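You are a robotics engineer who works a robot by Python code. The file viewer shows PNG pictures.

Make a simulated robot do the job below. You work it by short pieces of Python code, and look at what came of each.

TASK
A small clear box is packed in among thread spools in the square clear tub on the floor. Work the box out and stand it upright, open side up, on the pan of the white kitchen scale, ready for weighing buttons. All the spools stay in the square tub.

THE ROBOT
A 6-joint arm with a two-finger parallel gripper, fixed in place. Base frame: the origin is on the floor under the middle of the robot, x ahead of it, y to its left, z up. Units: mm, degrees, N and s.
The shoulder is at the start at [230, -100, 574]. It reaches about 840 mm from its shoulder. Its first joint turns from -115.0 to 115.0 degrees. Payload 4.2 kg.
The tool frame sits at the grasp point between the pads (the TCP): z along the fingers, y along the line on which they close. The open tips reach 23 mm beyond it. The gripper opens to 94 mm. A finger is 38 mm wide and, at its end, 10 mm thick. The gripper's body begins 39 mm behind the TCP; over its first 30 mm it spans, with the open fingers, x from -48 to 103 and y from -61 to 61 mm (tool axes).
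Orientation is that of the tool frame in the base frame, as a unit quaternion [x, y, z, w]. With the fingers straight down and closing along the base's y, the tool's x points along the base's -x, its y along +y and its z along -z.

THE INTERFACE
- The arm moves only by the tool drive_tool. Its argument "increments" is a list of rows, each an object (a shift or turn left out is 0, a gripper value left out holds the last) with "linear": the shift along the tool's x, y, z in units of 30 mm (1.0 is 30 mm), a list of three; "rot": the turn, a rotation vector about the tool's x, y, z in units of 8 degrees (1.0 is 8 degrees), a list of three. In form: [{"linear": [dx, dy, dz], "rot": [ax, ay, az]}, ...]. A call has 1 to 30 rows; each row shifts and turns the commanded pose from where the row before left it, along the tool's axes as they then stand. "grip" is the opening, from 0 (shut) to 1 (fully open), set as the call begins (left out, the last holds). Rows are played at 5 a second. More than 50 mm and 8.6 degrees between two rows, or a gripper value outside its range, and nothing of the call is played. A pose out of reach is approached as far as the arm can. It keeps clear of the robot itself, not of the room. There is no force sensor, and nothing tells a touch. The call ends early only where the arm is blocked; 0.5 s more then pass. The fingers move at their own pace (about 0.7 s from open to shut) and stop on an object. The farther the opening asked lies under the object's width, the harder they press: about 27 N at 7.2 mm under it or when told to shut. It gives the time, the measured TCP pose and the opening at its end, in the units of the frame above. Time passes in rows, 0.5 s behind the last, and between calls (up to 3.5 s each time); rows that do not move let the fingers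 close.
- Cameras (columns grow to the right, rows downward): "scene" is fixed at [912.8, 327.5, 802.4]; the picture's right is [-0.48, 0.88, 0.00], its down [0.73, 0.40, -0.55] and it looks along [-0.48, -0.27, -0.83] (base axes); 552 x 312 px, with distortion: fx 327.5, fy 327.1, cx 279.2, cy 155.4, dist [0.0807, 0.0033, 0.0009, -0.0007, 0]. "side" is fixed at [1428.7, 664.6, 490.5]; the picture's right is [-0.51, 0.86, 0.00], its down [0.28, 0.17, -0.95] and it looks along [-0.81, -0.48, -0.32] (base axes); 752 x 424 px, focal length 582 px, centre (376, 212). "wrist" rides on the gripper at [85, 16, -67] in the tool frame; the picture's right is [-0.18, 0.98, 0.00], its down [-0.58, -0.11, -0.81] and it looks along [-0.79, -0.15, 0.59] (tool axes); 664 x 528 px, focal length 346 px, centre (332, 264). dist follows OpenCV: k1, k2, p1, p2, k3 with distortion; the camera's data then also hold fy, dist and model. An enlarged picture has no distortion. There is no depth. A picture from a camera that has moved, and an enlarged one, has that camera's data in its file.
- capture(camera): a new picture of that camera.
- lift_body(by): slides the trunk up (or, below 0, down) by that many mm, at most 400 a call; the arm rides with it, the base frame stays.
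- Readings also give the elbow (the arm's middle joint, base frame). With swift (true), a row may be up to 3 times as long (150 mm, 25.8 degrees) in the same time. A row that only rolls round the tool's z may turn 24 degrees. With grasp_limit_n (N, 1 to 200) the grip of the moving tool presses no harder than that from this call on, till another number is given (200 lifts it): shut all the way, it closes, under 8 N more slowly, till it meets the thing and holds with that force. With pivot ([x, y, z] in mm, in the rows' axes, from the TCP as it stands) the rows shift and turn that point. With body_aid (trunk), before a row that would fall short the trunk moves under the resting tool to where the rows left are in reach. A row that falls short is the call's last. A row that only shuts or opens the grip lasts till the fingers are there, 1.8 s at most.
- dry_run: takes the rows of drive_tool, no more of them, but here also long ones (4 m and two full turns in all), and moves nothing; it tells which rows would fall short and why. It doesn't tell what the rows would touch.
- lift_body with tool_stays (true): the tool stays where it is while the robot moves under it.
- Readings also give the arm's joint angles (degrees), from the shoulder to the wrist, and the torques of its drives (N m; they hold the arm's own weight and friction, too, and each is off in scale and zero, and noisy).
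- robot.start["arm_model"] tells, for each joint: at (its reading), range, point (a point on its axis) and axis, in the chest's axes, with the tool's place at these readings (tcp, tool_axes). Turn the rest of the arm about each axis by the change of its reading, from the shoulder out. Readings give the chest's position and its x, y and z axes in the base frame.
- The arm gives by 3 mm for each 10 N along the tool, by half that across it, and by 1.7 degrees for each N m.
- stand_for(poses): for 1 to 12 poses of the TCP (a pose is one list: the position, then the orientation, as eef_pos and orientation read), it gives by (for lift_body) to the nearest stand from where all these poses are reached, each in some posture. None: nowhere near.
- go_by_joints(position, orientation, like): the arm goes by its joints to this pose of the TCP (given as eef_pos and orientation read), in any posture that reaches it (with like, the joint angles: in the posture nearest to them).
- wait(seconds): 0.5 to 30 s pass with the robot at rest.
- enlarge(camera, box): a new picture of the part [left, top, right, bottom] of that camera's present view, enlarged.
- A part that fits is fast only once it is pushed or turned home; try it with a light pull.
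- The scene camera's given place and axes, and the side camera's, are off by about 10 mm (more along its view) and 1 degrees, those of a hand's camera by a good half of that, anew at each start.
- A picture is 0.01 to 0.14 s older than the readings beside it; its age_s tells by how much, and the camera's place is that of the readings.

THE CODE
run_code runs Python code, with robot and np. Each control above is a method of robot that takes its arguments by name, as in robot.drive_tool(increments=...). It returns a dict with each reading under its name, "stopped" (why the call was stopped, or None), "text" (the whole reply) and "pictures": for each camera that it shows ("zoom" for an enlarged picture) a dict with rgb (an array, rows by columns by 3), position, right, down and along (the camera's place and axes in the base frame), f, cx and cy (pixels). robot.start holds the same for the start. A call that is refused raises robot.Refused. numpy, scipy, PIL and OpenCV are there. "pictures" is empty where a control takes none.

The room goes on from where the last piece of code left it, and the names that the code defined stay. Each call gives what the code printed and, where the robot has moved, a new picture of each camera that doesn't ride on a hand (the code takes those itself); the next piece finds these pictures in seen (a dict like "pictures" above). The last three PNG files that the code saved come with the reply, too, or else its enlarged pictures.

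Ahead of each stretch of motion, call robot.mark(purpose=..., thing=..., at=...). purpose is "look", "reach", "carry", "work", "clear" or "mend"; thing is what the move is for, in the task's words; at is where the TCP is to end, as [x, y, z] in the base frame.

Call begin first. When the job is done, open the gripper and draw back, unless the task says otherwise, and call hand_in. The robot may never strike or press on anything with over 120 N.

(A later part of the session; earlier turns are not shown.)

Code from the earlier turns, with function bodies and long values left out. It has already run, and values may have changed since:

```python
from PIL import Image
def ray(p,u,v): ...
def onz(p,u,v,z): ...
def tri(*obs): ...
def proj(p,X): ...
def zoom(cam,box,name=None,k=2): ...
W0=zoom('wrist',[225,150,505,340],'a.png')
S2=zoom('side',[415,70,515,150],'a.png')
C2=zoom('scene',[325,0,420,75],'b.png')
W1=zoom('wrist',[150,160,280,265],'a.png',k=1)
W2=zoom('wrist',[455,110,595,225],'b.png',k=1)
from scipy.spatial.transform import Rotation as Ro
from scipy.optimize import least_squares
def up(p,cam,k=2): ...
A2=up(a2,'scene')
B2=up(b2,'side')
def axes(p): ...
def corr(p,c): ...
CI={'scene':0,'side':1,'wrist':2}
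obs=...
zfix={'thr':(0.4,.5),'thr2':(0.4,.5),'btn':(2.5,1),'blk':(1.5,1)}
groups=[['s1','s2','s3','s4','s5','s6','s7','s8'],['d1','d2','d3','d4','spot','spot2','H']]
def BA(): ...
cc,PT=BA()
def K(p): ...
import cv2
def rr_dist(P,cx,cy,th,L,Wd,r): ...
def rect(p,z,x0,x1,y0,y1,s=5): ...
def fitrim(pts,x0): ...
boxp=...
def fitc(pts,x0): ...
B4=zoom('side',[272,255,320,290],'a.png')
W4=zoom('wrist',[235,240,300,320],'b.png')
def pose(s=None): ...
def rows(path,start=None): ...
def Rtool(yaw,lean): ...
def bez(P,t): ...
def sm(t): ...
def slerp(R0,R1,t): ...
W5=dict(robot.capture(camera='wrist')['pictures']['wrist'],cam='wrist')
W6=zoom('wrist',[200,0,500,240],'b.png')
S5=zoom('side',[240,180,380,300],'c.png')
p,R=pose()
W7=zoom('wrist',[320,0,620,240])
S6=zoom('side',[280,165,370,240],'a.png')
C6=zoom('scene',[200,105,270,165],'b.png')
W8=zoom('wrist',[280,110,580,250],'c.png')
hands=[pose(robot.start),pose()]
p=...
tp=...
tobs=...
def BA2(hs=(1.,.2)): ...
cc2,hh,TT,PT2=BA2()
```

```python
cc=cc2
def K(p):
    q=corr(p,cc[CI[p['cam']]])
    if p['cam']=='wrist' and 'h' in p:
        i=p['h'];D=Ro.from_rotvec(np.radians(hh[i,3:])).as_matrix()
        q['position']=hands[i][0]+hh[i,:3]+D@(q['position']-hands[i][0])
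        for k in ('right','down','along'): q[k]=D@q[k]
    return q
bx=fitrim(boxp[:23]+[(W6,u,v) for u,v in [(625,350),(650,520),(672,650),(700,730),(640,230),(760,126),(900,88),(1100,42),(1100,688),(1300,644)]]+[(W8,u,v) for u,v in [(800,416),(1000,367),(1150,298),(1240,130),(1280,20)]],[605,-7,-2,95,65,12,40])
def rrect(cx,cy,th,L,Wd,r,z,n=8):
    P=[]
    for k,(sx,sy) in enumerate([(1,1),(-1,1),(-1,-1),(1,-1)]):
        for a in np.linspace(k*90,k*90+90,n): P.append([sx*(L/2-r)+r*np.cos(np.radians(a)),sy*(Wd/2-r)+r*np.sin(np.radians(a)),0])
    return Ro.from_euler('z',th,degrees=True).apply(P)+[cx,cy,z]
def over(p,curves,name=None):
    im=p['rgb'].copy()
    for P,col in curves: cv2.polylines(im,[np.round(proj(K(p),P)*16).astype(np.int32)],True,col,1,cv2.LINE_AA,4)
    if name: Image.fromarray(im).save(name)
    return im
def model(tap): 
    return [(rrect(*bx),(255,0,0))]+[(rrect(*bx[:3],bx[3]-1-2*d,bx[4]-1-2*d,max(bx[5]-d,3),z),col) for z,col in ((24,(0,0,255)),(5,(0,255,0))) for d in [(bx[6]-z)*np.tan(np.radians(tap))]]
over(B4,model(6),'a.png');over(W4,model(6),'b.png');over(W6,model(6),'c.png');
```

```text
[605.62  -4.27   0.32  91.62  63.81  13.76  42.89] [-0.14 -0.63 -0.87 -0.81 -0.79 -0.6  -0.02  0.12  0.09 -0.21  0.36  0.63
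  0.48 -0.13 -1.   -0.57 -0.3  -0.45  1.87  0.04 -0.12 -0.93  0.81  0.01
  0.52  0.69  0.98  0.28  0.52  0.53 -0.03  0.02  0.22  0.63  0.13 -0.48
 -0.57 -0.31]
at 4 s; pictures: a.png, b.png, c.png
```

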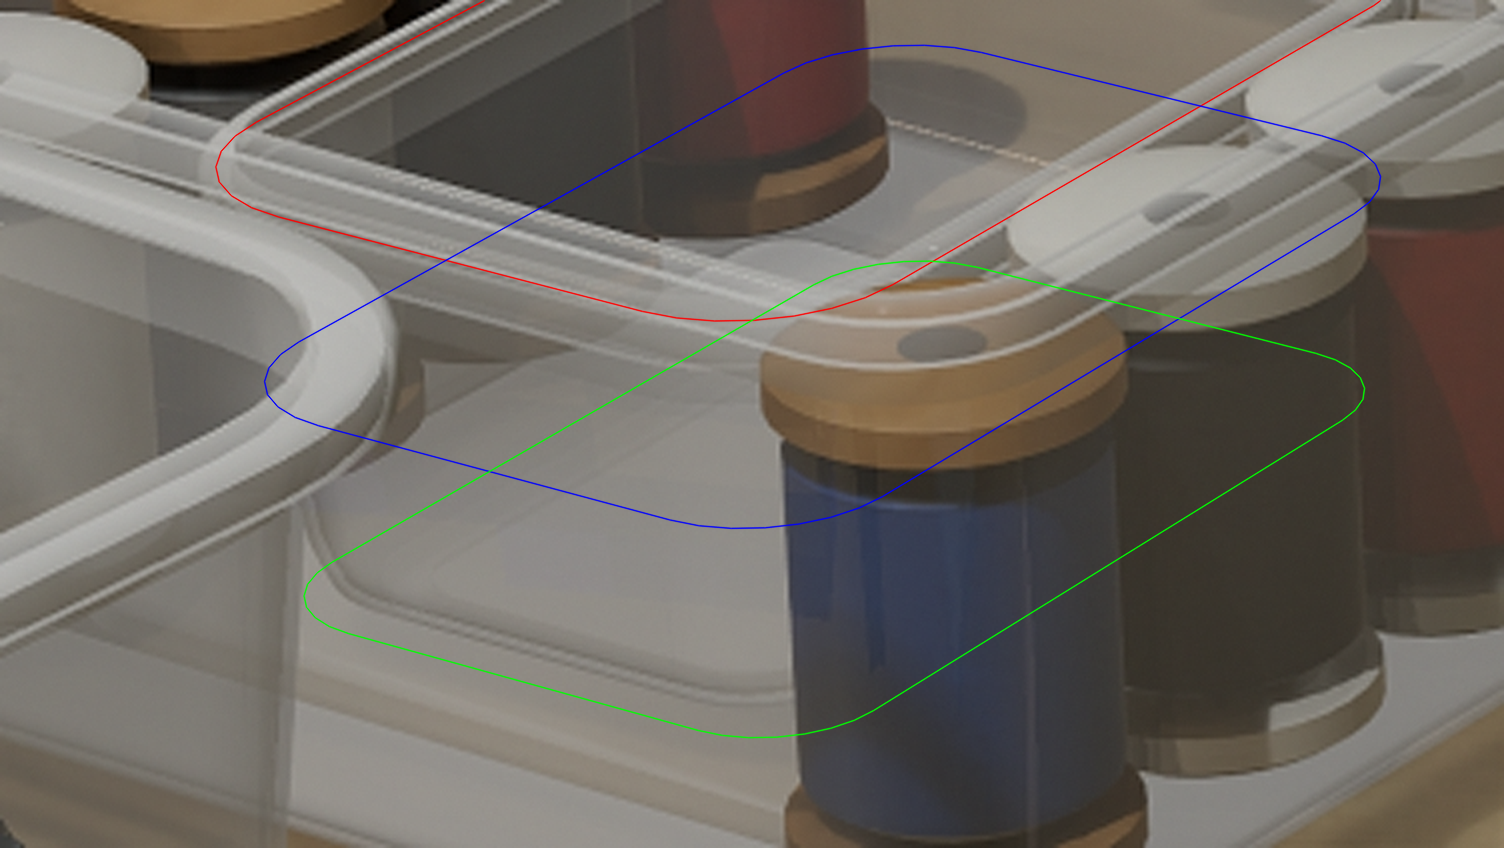

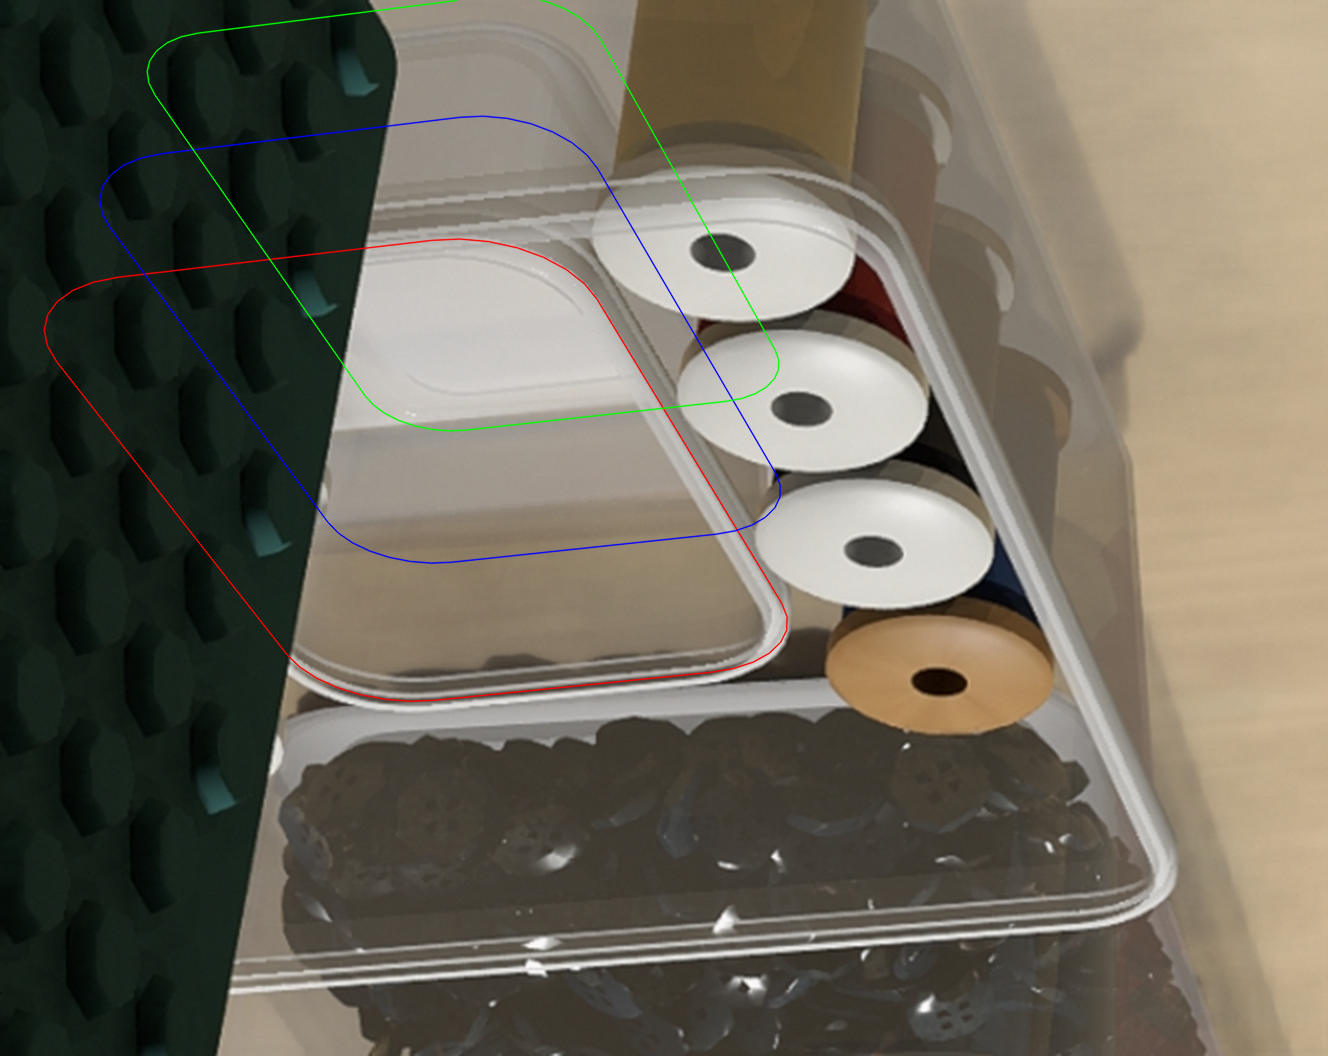

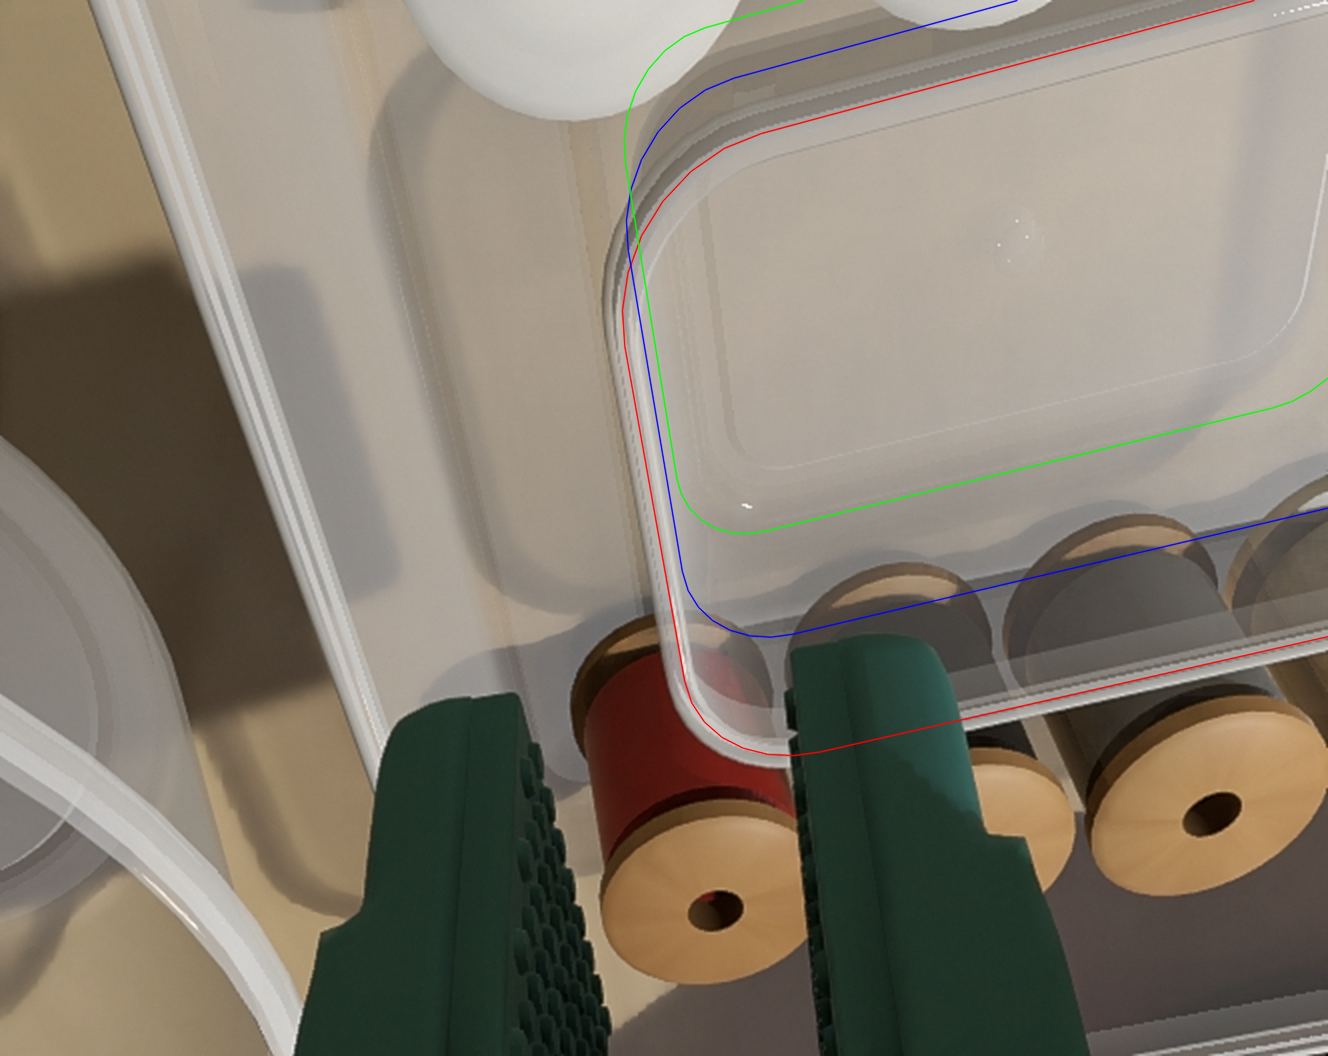

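```python
p,R=pose();Rg=Rtool(-0.2,6)
G=p+np.array([5.8,1.7,-62.6]);print(G)
N=7
path=[(p+(G-p)*sm(i/N),slerp(R,Rg,sm(i/4))) for i in range(1,N+1)]
robot.mark(purpose='reach',thing='small clear box',at=G.tolist())
state=robot.drive_tool(increments=rows(path),grip=0.15);print(state['text'])
W9=zoom('wrist',[180,60,520,330],'a.png')
S7=zoom('side',[255,200,365,300],'b.png')
```

```text
[560.1  -4.1  47.4]
t: 6.3
eef_pos: [560.1, -4.0, 48.1]
orientation: [0.709, 0.703, 0.036, 0.038]
gripper_width: 13.9
joint angles: [-17.8, 90.5, 0.0, 100.5, 2.0, -16.6, 108.8]
joint torques: [-0.16, -18.15, 0.08, 0.22, -0.01, 0.0, 0.03]
elbow: [563.6, 4.1, 533.8]
joints allow a turn about the tool's z of: [60.0, -280.0]
trunk travel left (down, up): [-169.0, 821.0]
chest position: [229.1, 0.1, 574.5]
chest axes: [[1.0, 0.0, 0.0009], [0.0, 1.0, 0.0002], [-0.0009, -0.0002, 1.0]]
at 6 s; pictures: scene, side, a.png, b.png
```

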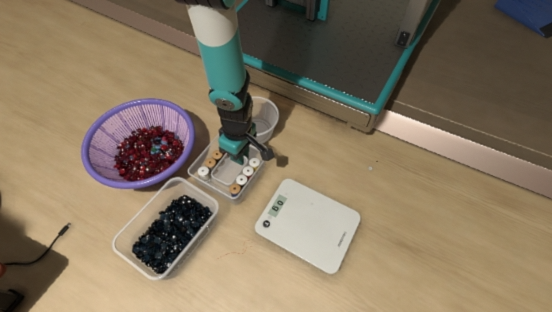

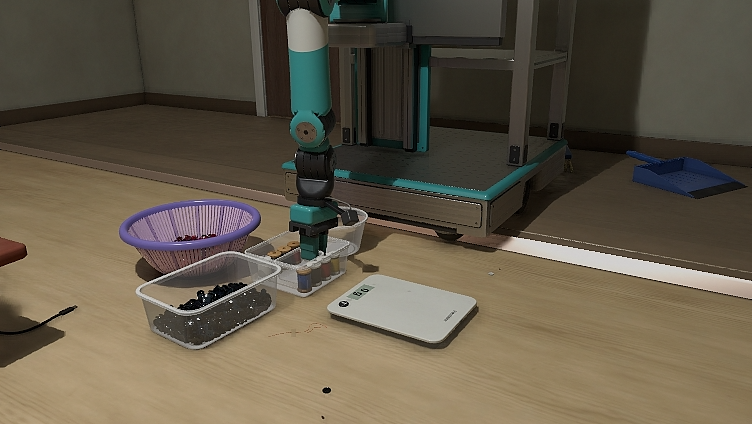

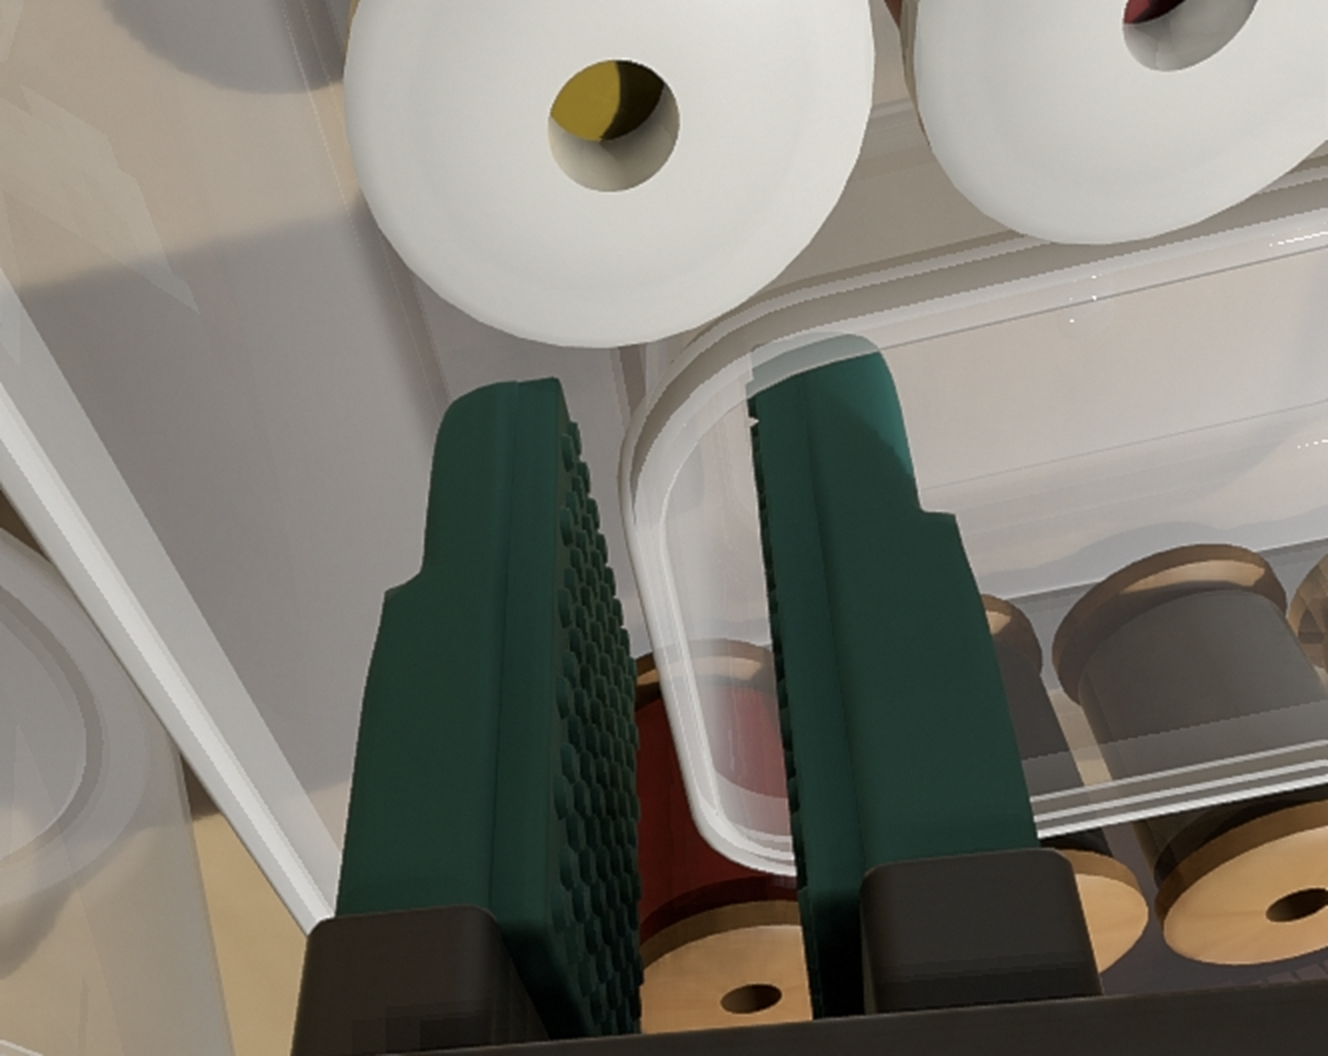

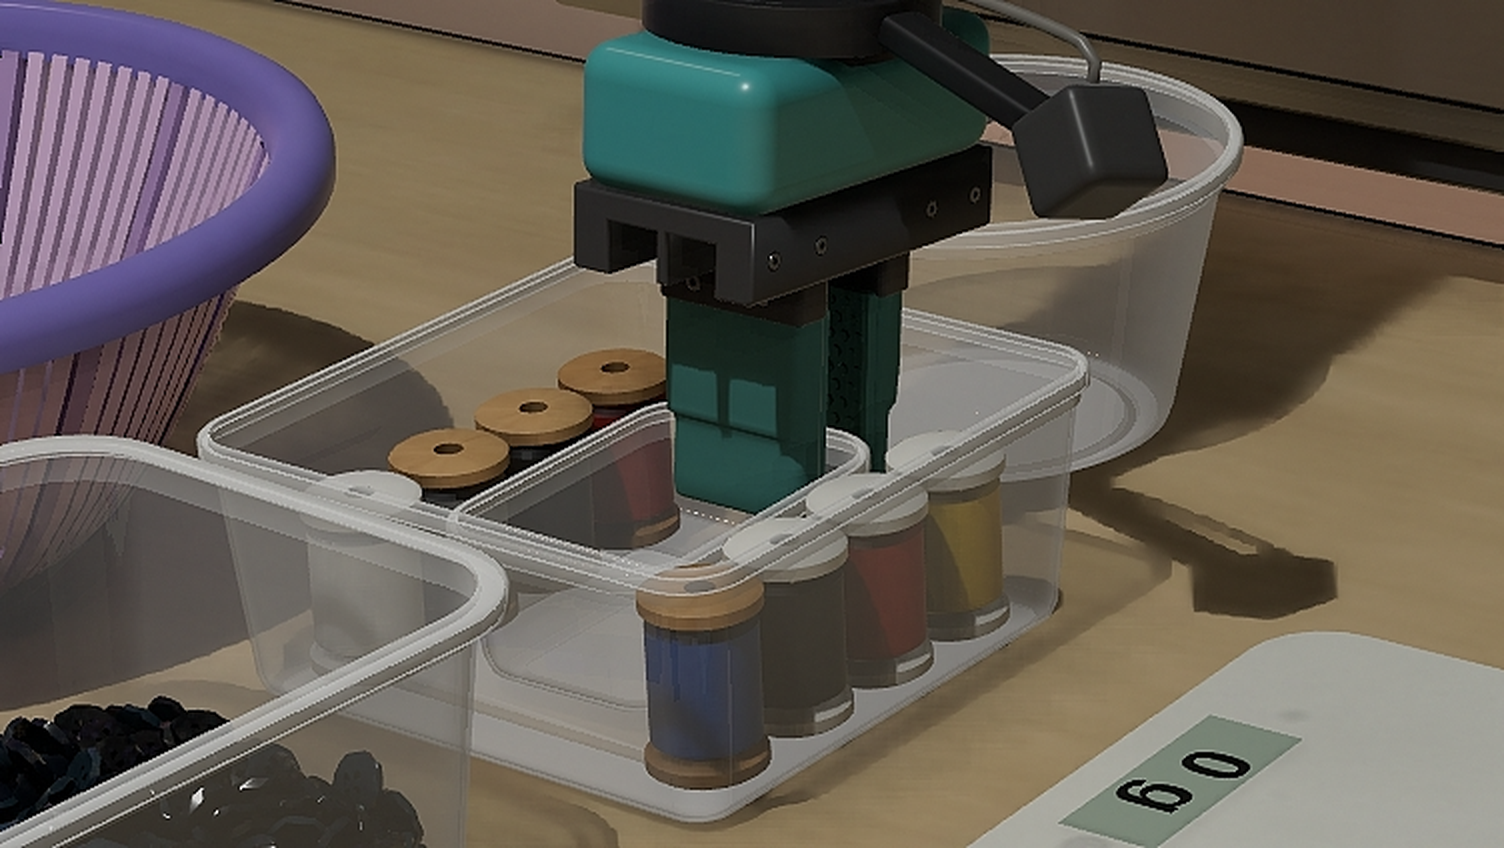

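```python
state=robot.drive_tool(increments=[{'linear':[0,0,0]}],grip=0);print(state['text'])
W10=dict(robot.capture(camera='wrist')['pictures']['wrist'],cam='wrist')
W11=zoom('wrist',[230,20,660,330],'a.png')
S8=zoom('side',[255,200,365,300],'b.png')
C8=zoom('scene',[185,125,275,205],'c.png')
```

```text
t: 6.9
eef_pos: [560.6, -3.4, 48.8]
orientation: [0.708, 0.704, 0.041, 0.04]
gripper_width: 8.0
joint angles: [-17.8, 90.3, 0.0, 101.0, 2.1, -17.5, 108.8]
joint torques: [-0.73, -16.45, -0.14, 1.08, 0.07, 0.13, 0.07]
elbow: [560.2, 6.1, 536.7]
joints allow a turn about the tool's z of: [60.0, -280.0]
trunk travel left (down, up): [-169.0, 821.0]
chest position: [229.0, 0.1, 574.6]
chest axes: [[1.0, 0.0, 0.001], [0.0, 1.0, 0.0002], [-0.001, -0.0002, 1.0]]
at 7 s; pictures: scene, side, a.png, b.png, c.png
```

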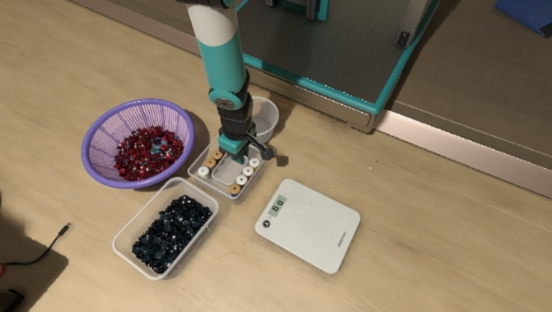

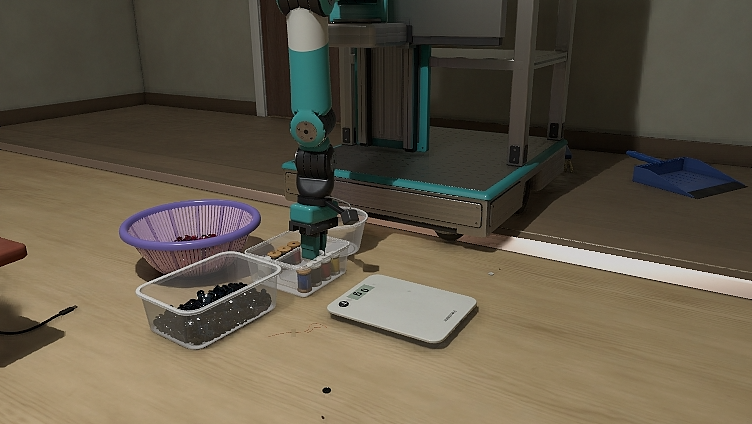

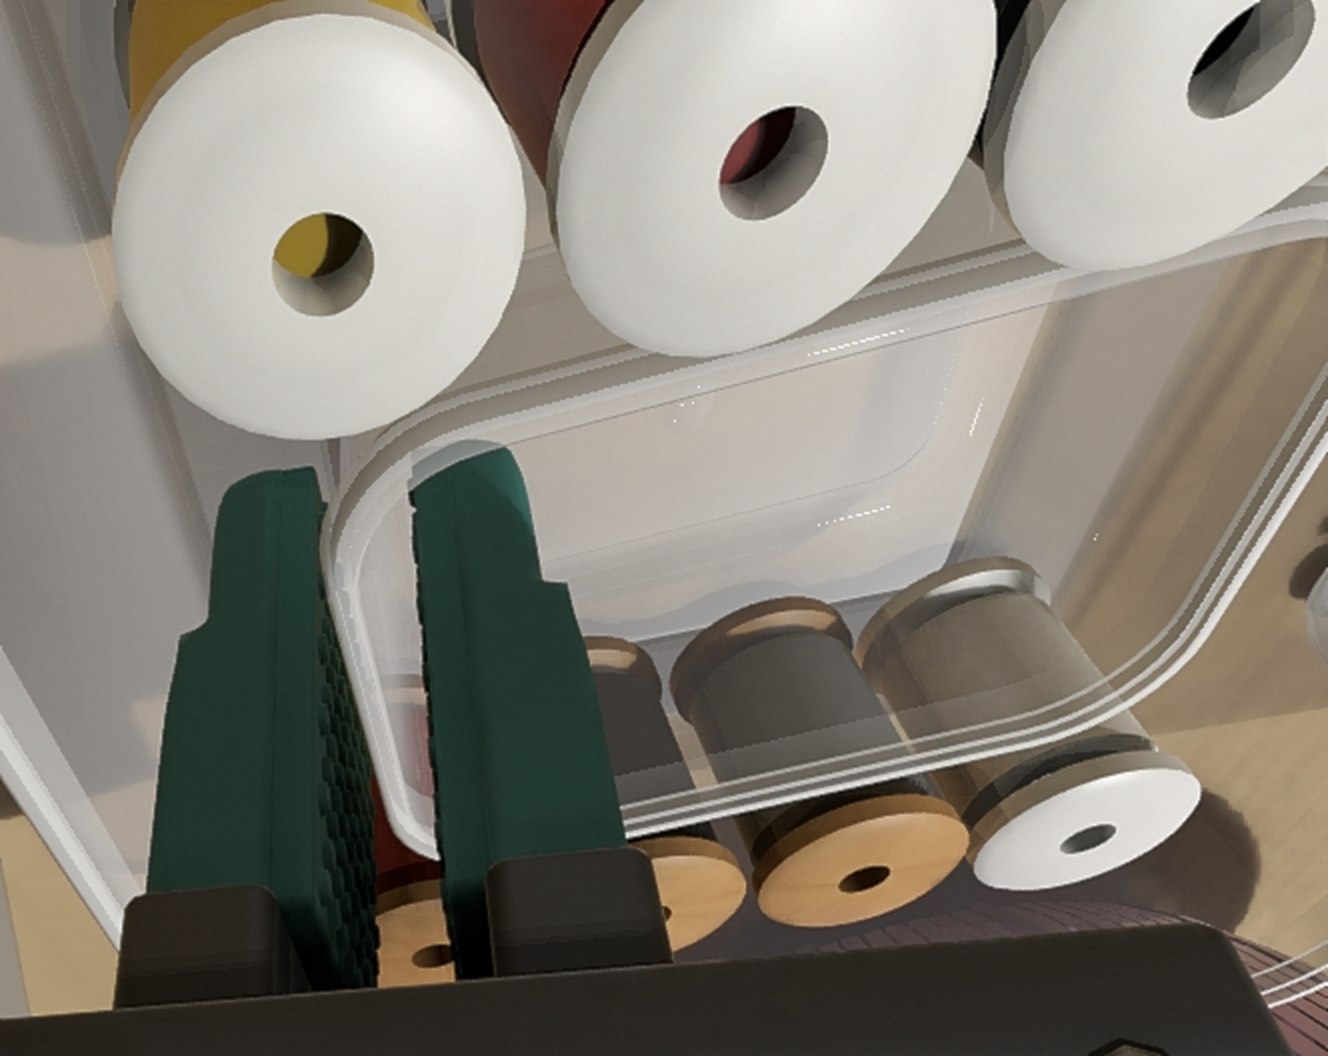

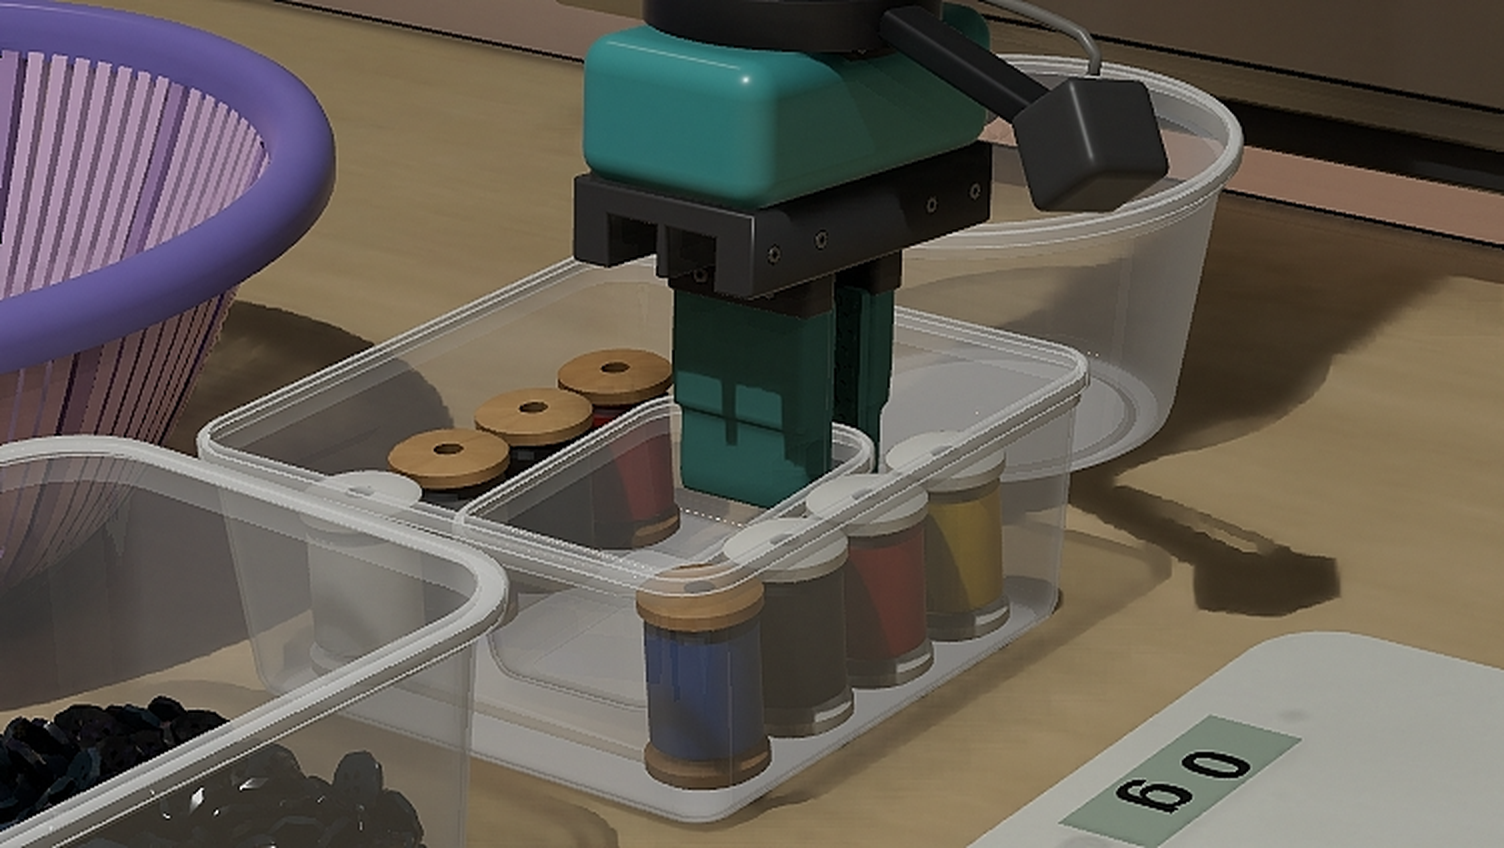

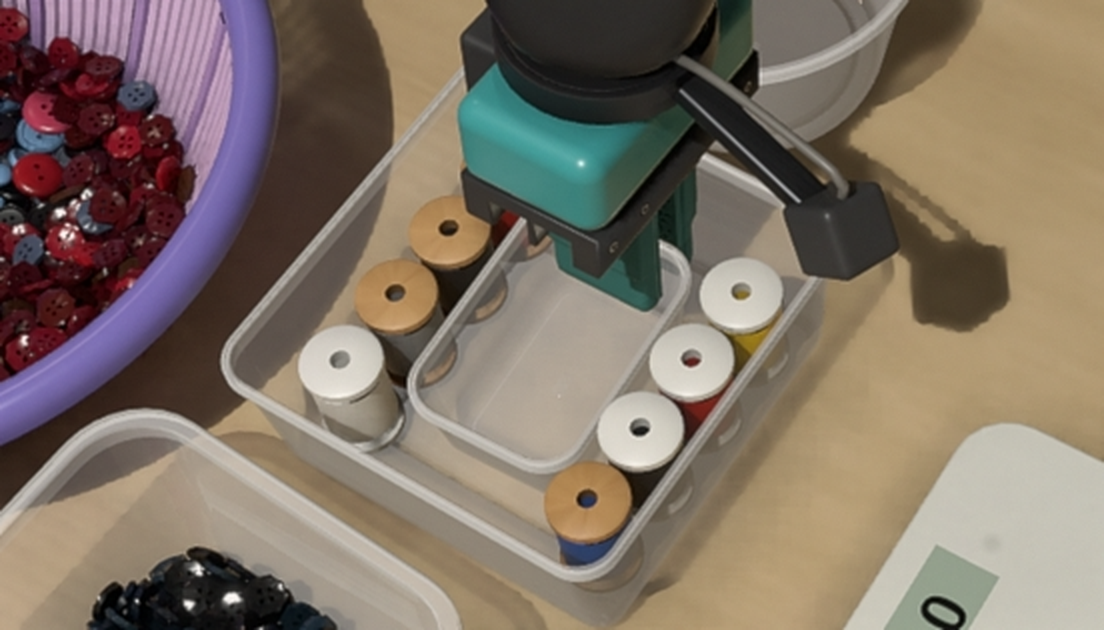

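```python
p,R=pose();pg,Rgr=p.copy(),R
N=10
path=[(p+np.array([0,0,92])*sm(i/N),R) for i in range(1,N+1)]
robot.mark(purpose='carry',thing='small clear box',at=[584,250,67])
state=robot.drive_tool(increments=rows(path));print(state['text'])
W12=zoom('wrist',[230,20,660,330],'a.png')
S9=zoom('side',[245,185,365,300],'b.png')
C9=zoom('scene',[175,115,275,205],'c.png')
```

```text
t: 9.7
eef_pos: [560.2, -4.2, 139.7]
orientation: [0.708, 0.704, 0.039, 0.036]
gripper_width: 6.2
joint angles: [-17.3, 75.6, 0.0, 115.0, 1.6, -16.4, 108.1]
joint torques: [-0.23, -18.54, -0.08, -0.12, 0.12, -0.14, 0.06]
elbow: [562.2, 2.0, 626.5]
joints allow a turn about the tool's z of: [60.0, -280.0]
trunk travel left (down, up): [-169.0, 821.0]
chest position: [229.1, 0.1, 574.5]
chest axes: [[1.0, 0.0, 0.0009], [0.0, 1.0, 0.0002], [-0.0009, -0.0002, 1.0]]
at 10 s; pictures: scene, side, a.png, b.png, c.png
```

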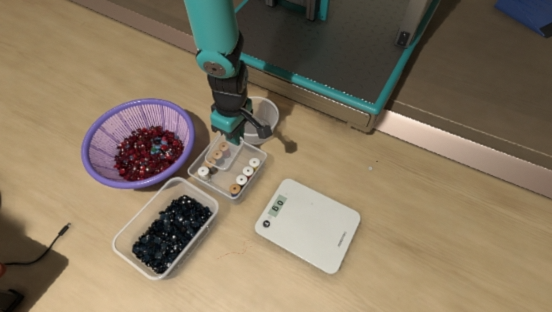

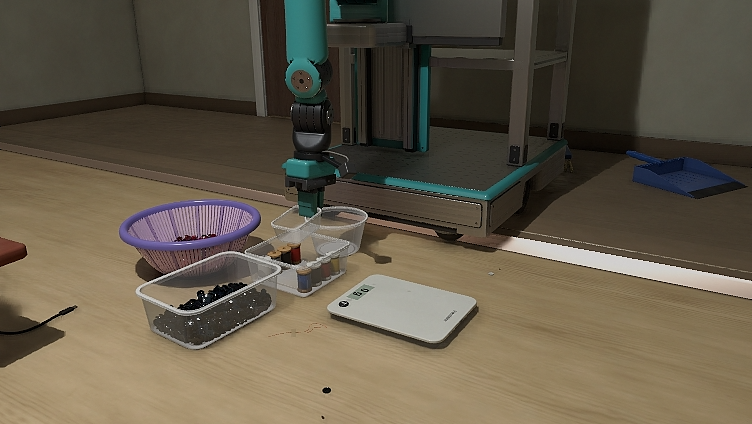

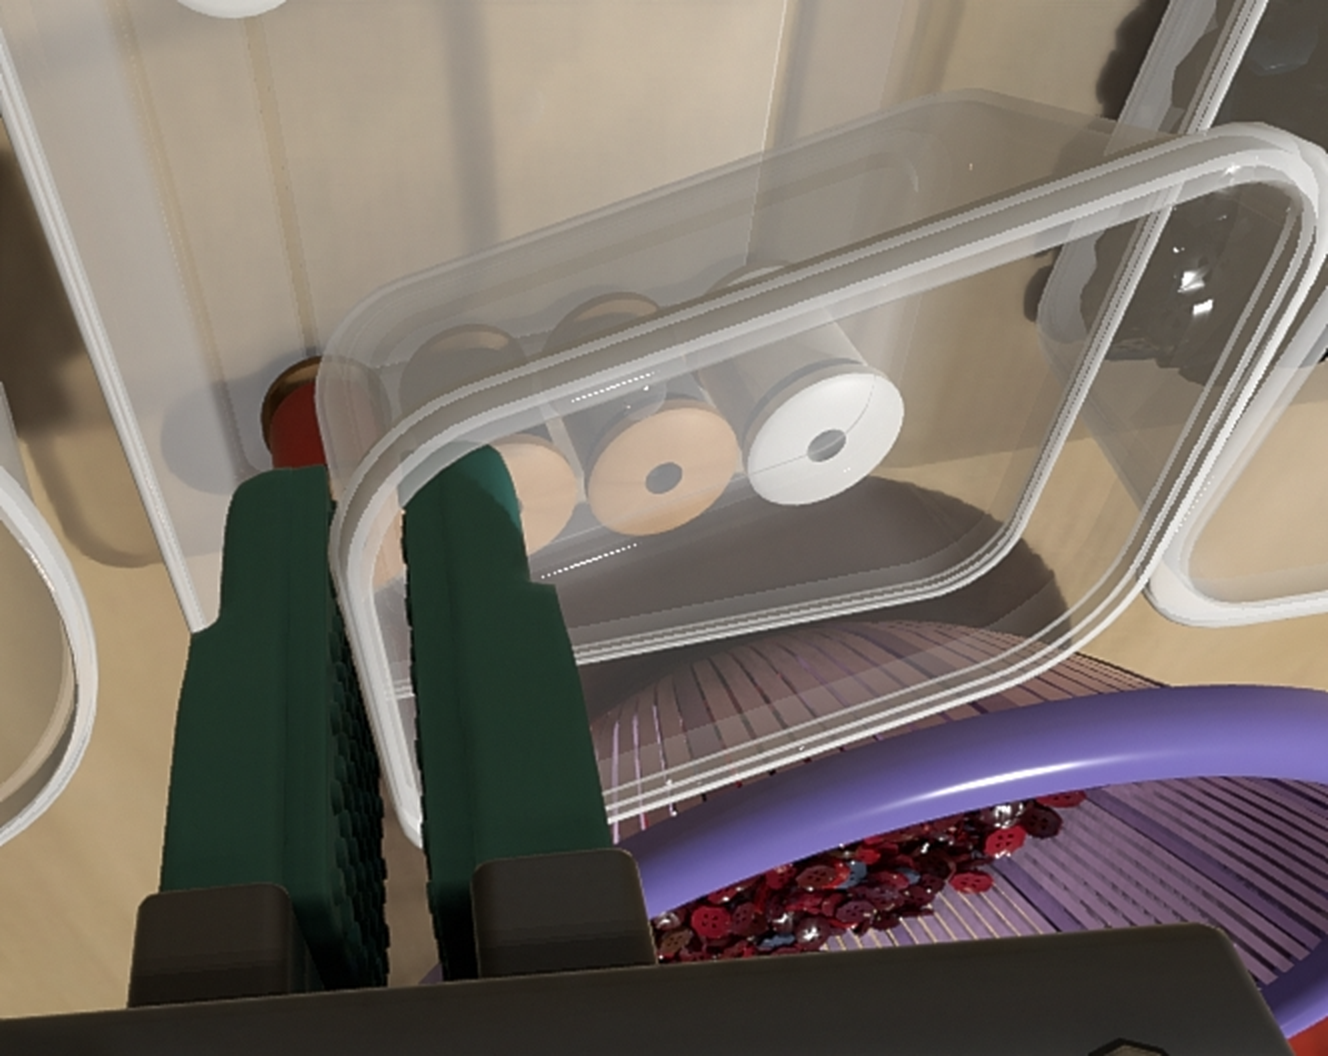

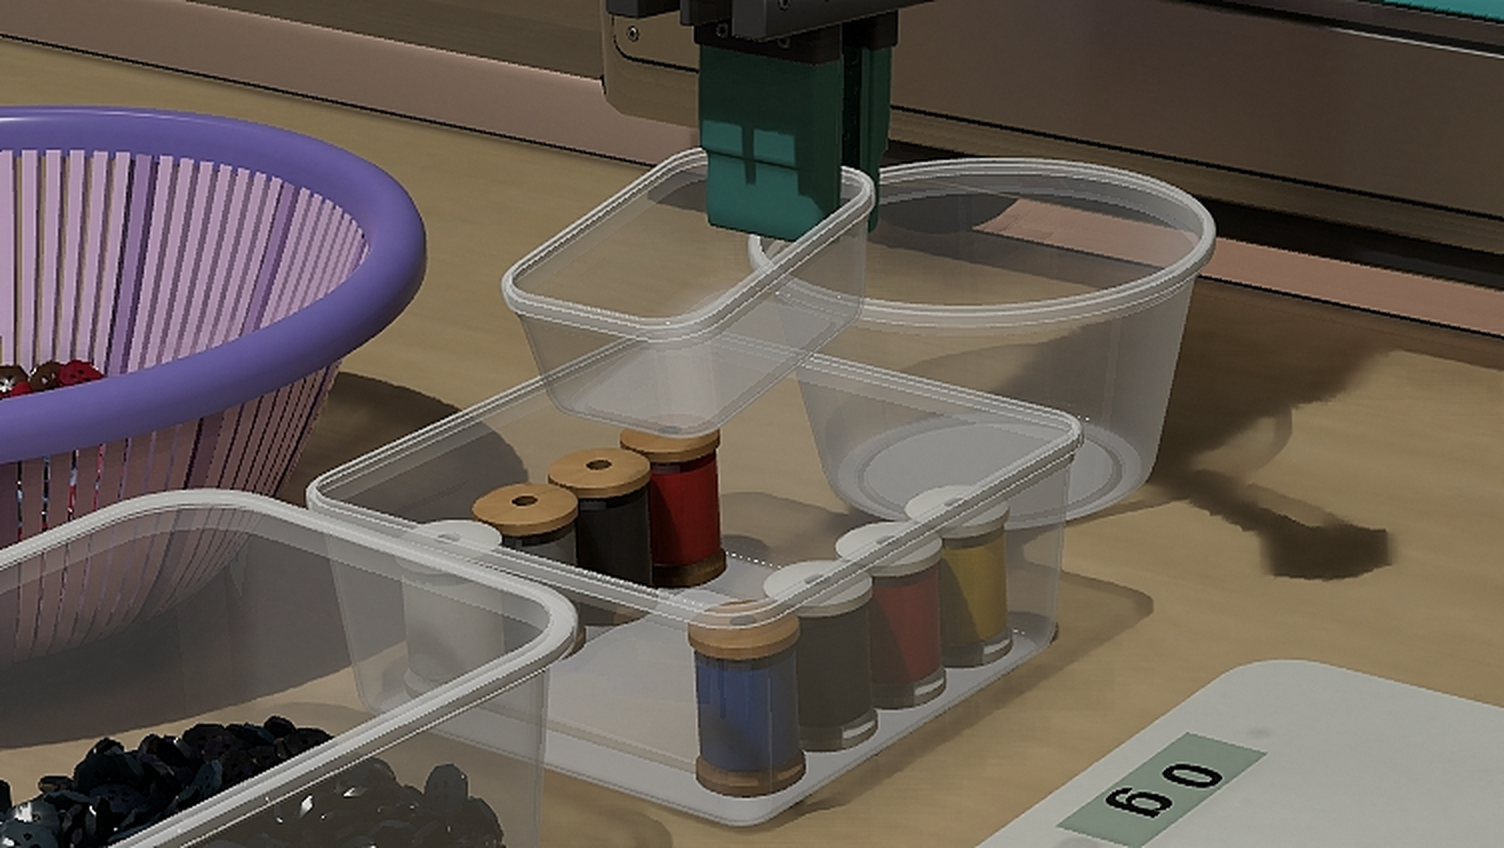

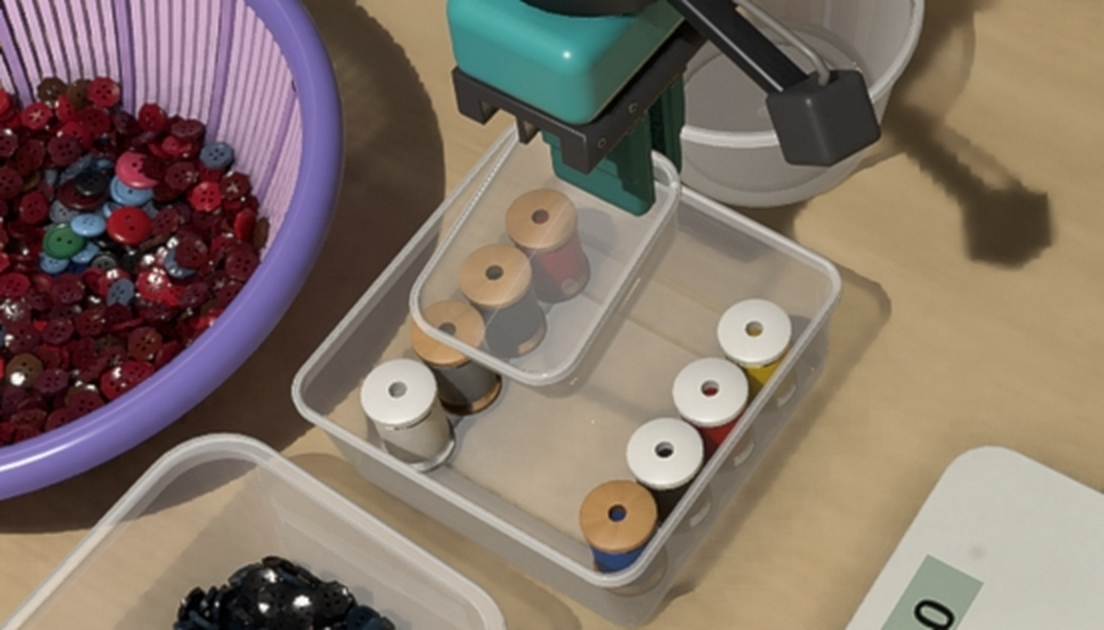

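```python
def fitpose(pts,x0,dims=None):
    L,Wd,r=dims or bx[3:6]
    cur=rrect(0,0,0,L,Wd,r,0,n=12);cur=np.vstack([cur,cur[:1]])
    Ks={id(p):K(p) for p,u,v in pts}
    def res(x):
        P=Ro.from_euler('xyz',x[3:],degrees=True).apply(cur)+x[:3];out=[]
        for p,u,v in pts:
            q=Ks[id(p)];uv=proj(q,P);a=uv[:-1];d=uv[1:]-a
            t=np.clip((([u,v]-a)*d).sum(1)/(d*d).sum(1),0,1);e=a+d*t[:,None]-[u,v];n=np.linalg.norm(e,axis=1);i=n.argmin()
            s=np.sign(d[i,0]*e[i,1]-d[i,1]*e[i,0])
            out.append(s*n[i]/q['f']*((P[i]-q['position'])@q['along']))
        return np.array(out)
    s=least_squares(res,x0);print(s.x,s.fun);return s.x
pts=[(S9,u,v) for u,v in [(690,155),(620,203),(550,251),(508,286),(540,302),(600,316),(670,329),(720,310),(780,264),(840,217),(869,190)]]+\
 [(C9,u,v) for u,v in [(505,152),(470,205),(435,258),(416,298),(440,335),(490,360),(540,379),(580,350),(620,285),(660,220),(674,185)]]+\
 [(W12,u,v) for u,v in [(350,570),(380,710),(400,800),(400,450),(600,345),(800,283),(1000,220),(1200,158),(1310,200),(1240,400),(1160,540),(1000,672),(800,750),(650,800)]]
xb=fitpose(pts,[604,-4,128,0,10,0])
Rb=Ro.from_euler('xyz',xb[3:],degrees=True)
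def boxcurves(x,Rb):
    return [(Rb.apply(rrect(0,0,0,*bx[3:6],0))+x,(255,0,0)),(Rb.apply(rrect(0,0,0,76,48,7,-39))+x,(0,255,0))]
over(S9,boxcurves(xb[:3],Rb),'a.png');over(W12,boxcurves(xb[:3],Rb),'b.png')
print(boxcurves(xb[:3],Rb)[1][0][:,2].min())
```

```text
[606.22  -4.18 127.05  -0.26   8.15   1.82] [-0.54  1.08  0.98  0.8   0.76  0.41 -0.36  0.06  0.28  0.7   0.04 -0.43
 -0.64 -0.84  0.46  1.16  0.77  0.74  0.93  0.84  0.74  0.78  1.79  1.29
  0.75 -0.16 -1.98 -1.37 -0.83 -0.22  1.01 -0.93 -0.19  1.15 -0.13 -0.08]
82.97985177541702
at 10 s; pictures: a.png, b.png
```

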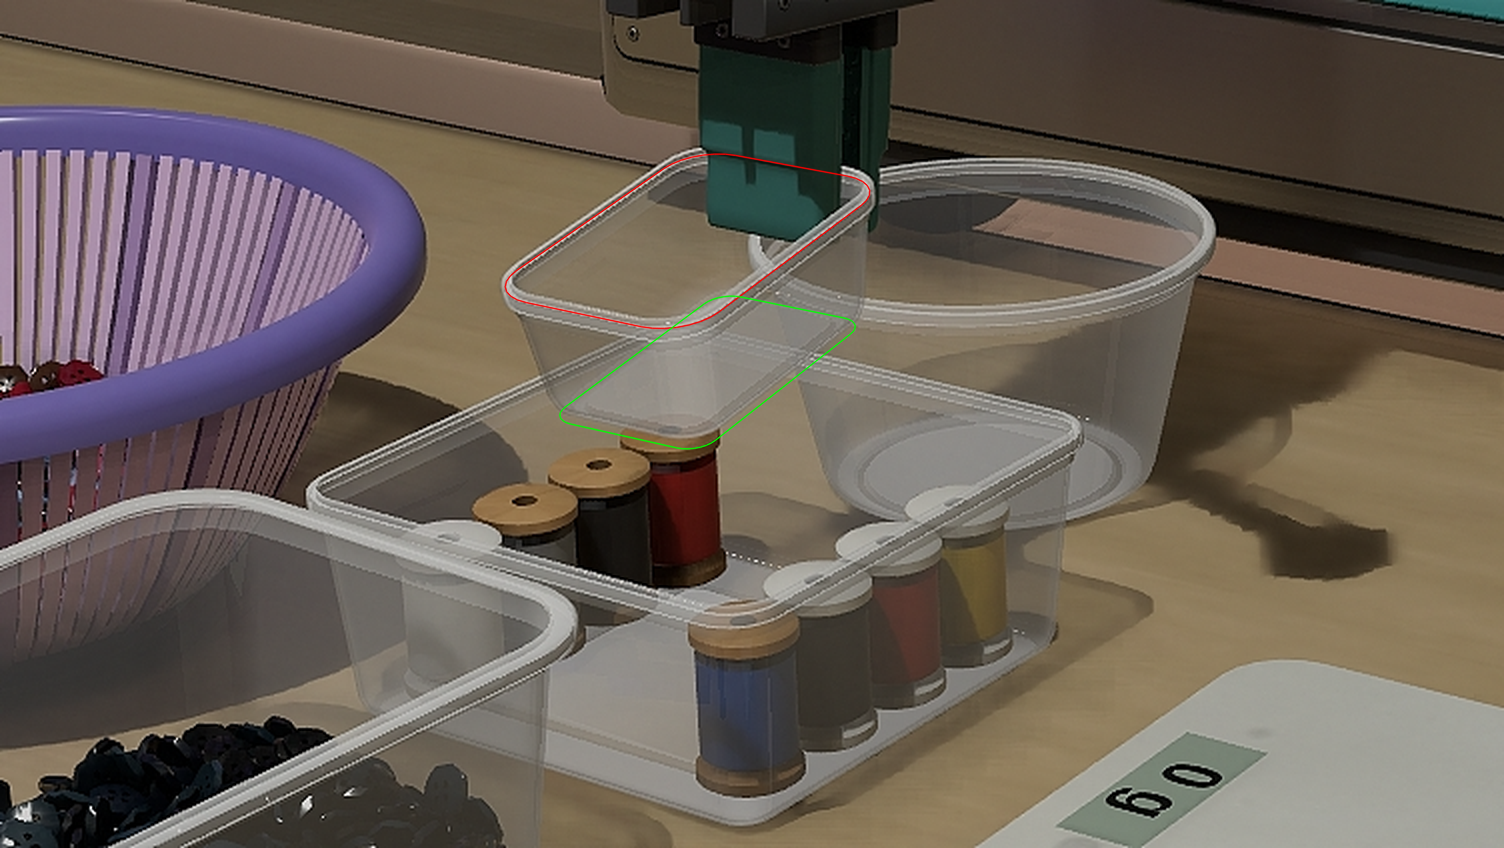

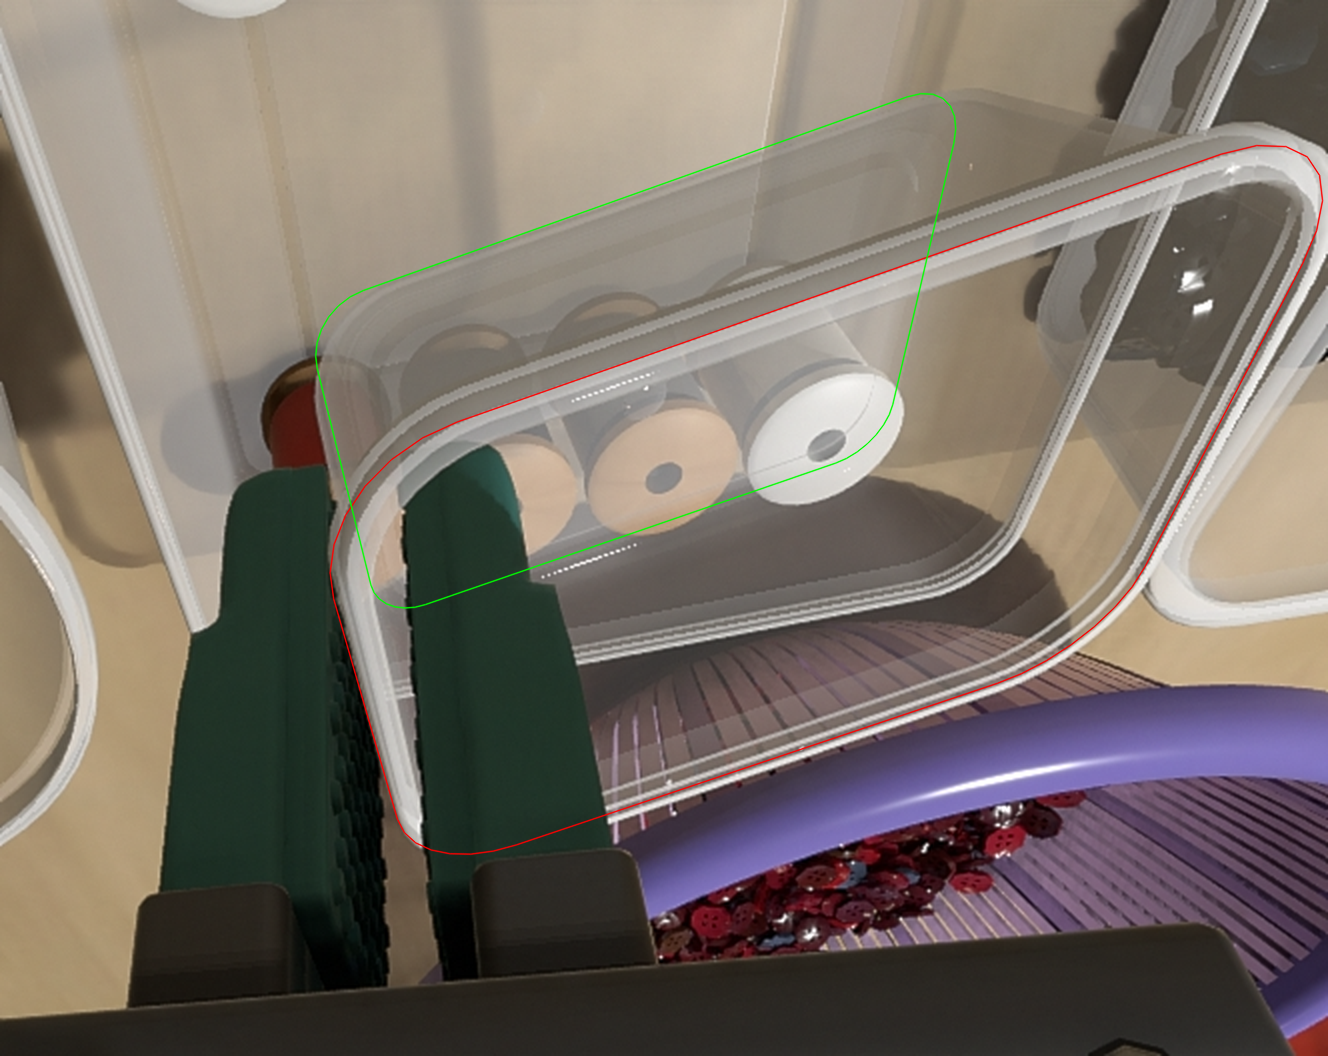

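```python
q=K(B2);c=PT2['s8'];dirv=(q['position']-c)[:2];dirv/=np.linalg.norm(dirv)
for z in (1,2,3,4,5): print(z,proj(q,[*(c[:2]+14.2*dirv),z]))
p,R=pose()
# box in the hand
tb_=R.inv().apply(xb[:3]-p);Rbt=R.inv()*Rb
Rp=Ro.from_euler('z',1.0,degrees=True)*Rbt.inv()
cen=np.array([630.5,251,18.4+39+6])
Pp=cen-Rp.apply(tb_);print(Pp,Rp.as_matrix(),Rp.as_quat())
N=17
path=[(bez([p,p+[0,110,12],Pp+[0,-10,75],Pp],sm(i/N)),slerp(R,Rp,sm(i/(N-5)))) for i in range(1,N+1)]
for P_,R_ in path:
    b_=boxcurves(P_+R_.apply(tb_),R_*Rbt)[1][0];print(P_,b_[:,1].min().round(),b_[:,1].max().round(),b_[:,2].min().round(1))
rw=rows(path);print(robot.dry_run(increments=rw)['text'])
```

```text
1 [815.04 785.52]
2 [814.74 779.46]
3 [814.44 773.4 ]
4 [814.14 767.34]
5 [813.84 761.27]
[583.16 251.59  69.4 ] [[ 0.02  0.97  0.25]
 [ 1.   -0.02  0.01]
 [ 0.01  0.25 -0.97]] [0.71 0.69 0.09 0.08]
[560.21  -0.9  140.05] -26.0 24.0 83.6
[560.3    8.53 140.99] -17.0 33.0 85.1
[560.64  23.44 142.25] -2.0 48.0 87.3
[561.42  43.11 143.47] 18.0 68.0 89.7
[562.78  66.64 144.25] 41.0 91.0 91.8
[564.75  92.89 144.13] 68.0 117.0 93.1
[567.27 120.49 142.67] 95.0 145.0 93.1
[570.16 147.97 139.49] 123.0 172.0 91.4
[573.19 173.83 134.35] 149.0 198.0 87.5
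[576.09 196.74 127.21] 172.0 221.0 81.3
[578.6  215.73 118.24] 191.0 240.0 73.0
[580.58 230.28 107.94] 205.0 254.0 62.9
[581.93 240.4   97.06] 215.0 264.0 52.1
[582.71 246.63  86.6 ] 222.0 271.0 41.6
[583.06 249.89  77.72] 225.0 274.0 32.7
[583.15 251.25  71.63] 226.0 275.0 26.6
[583.16 251.59  69.4 ] 226.0 276.0 24.4
every row is in reach
at 10 s; pictures: scene, side
```

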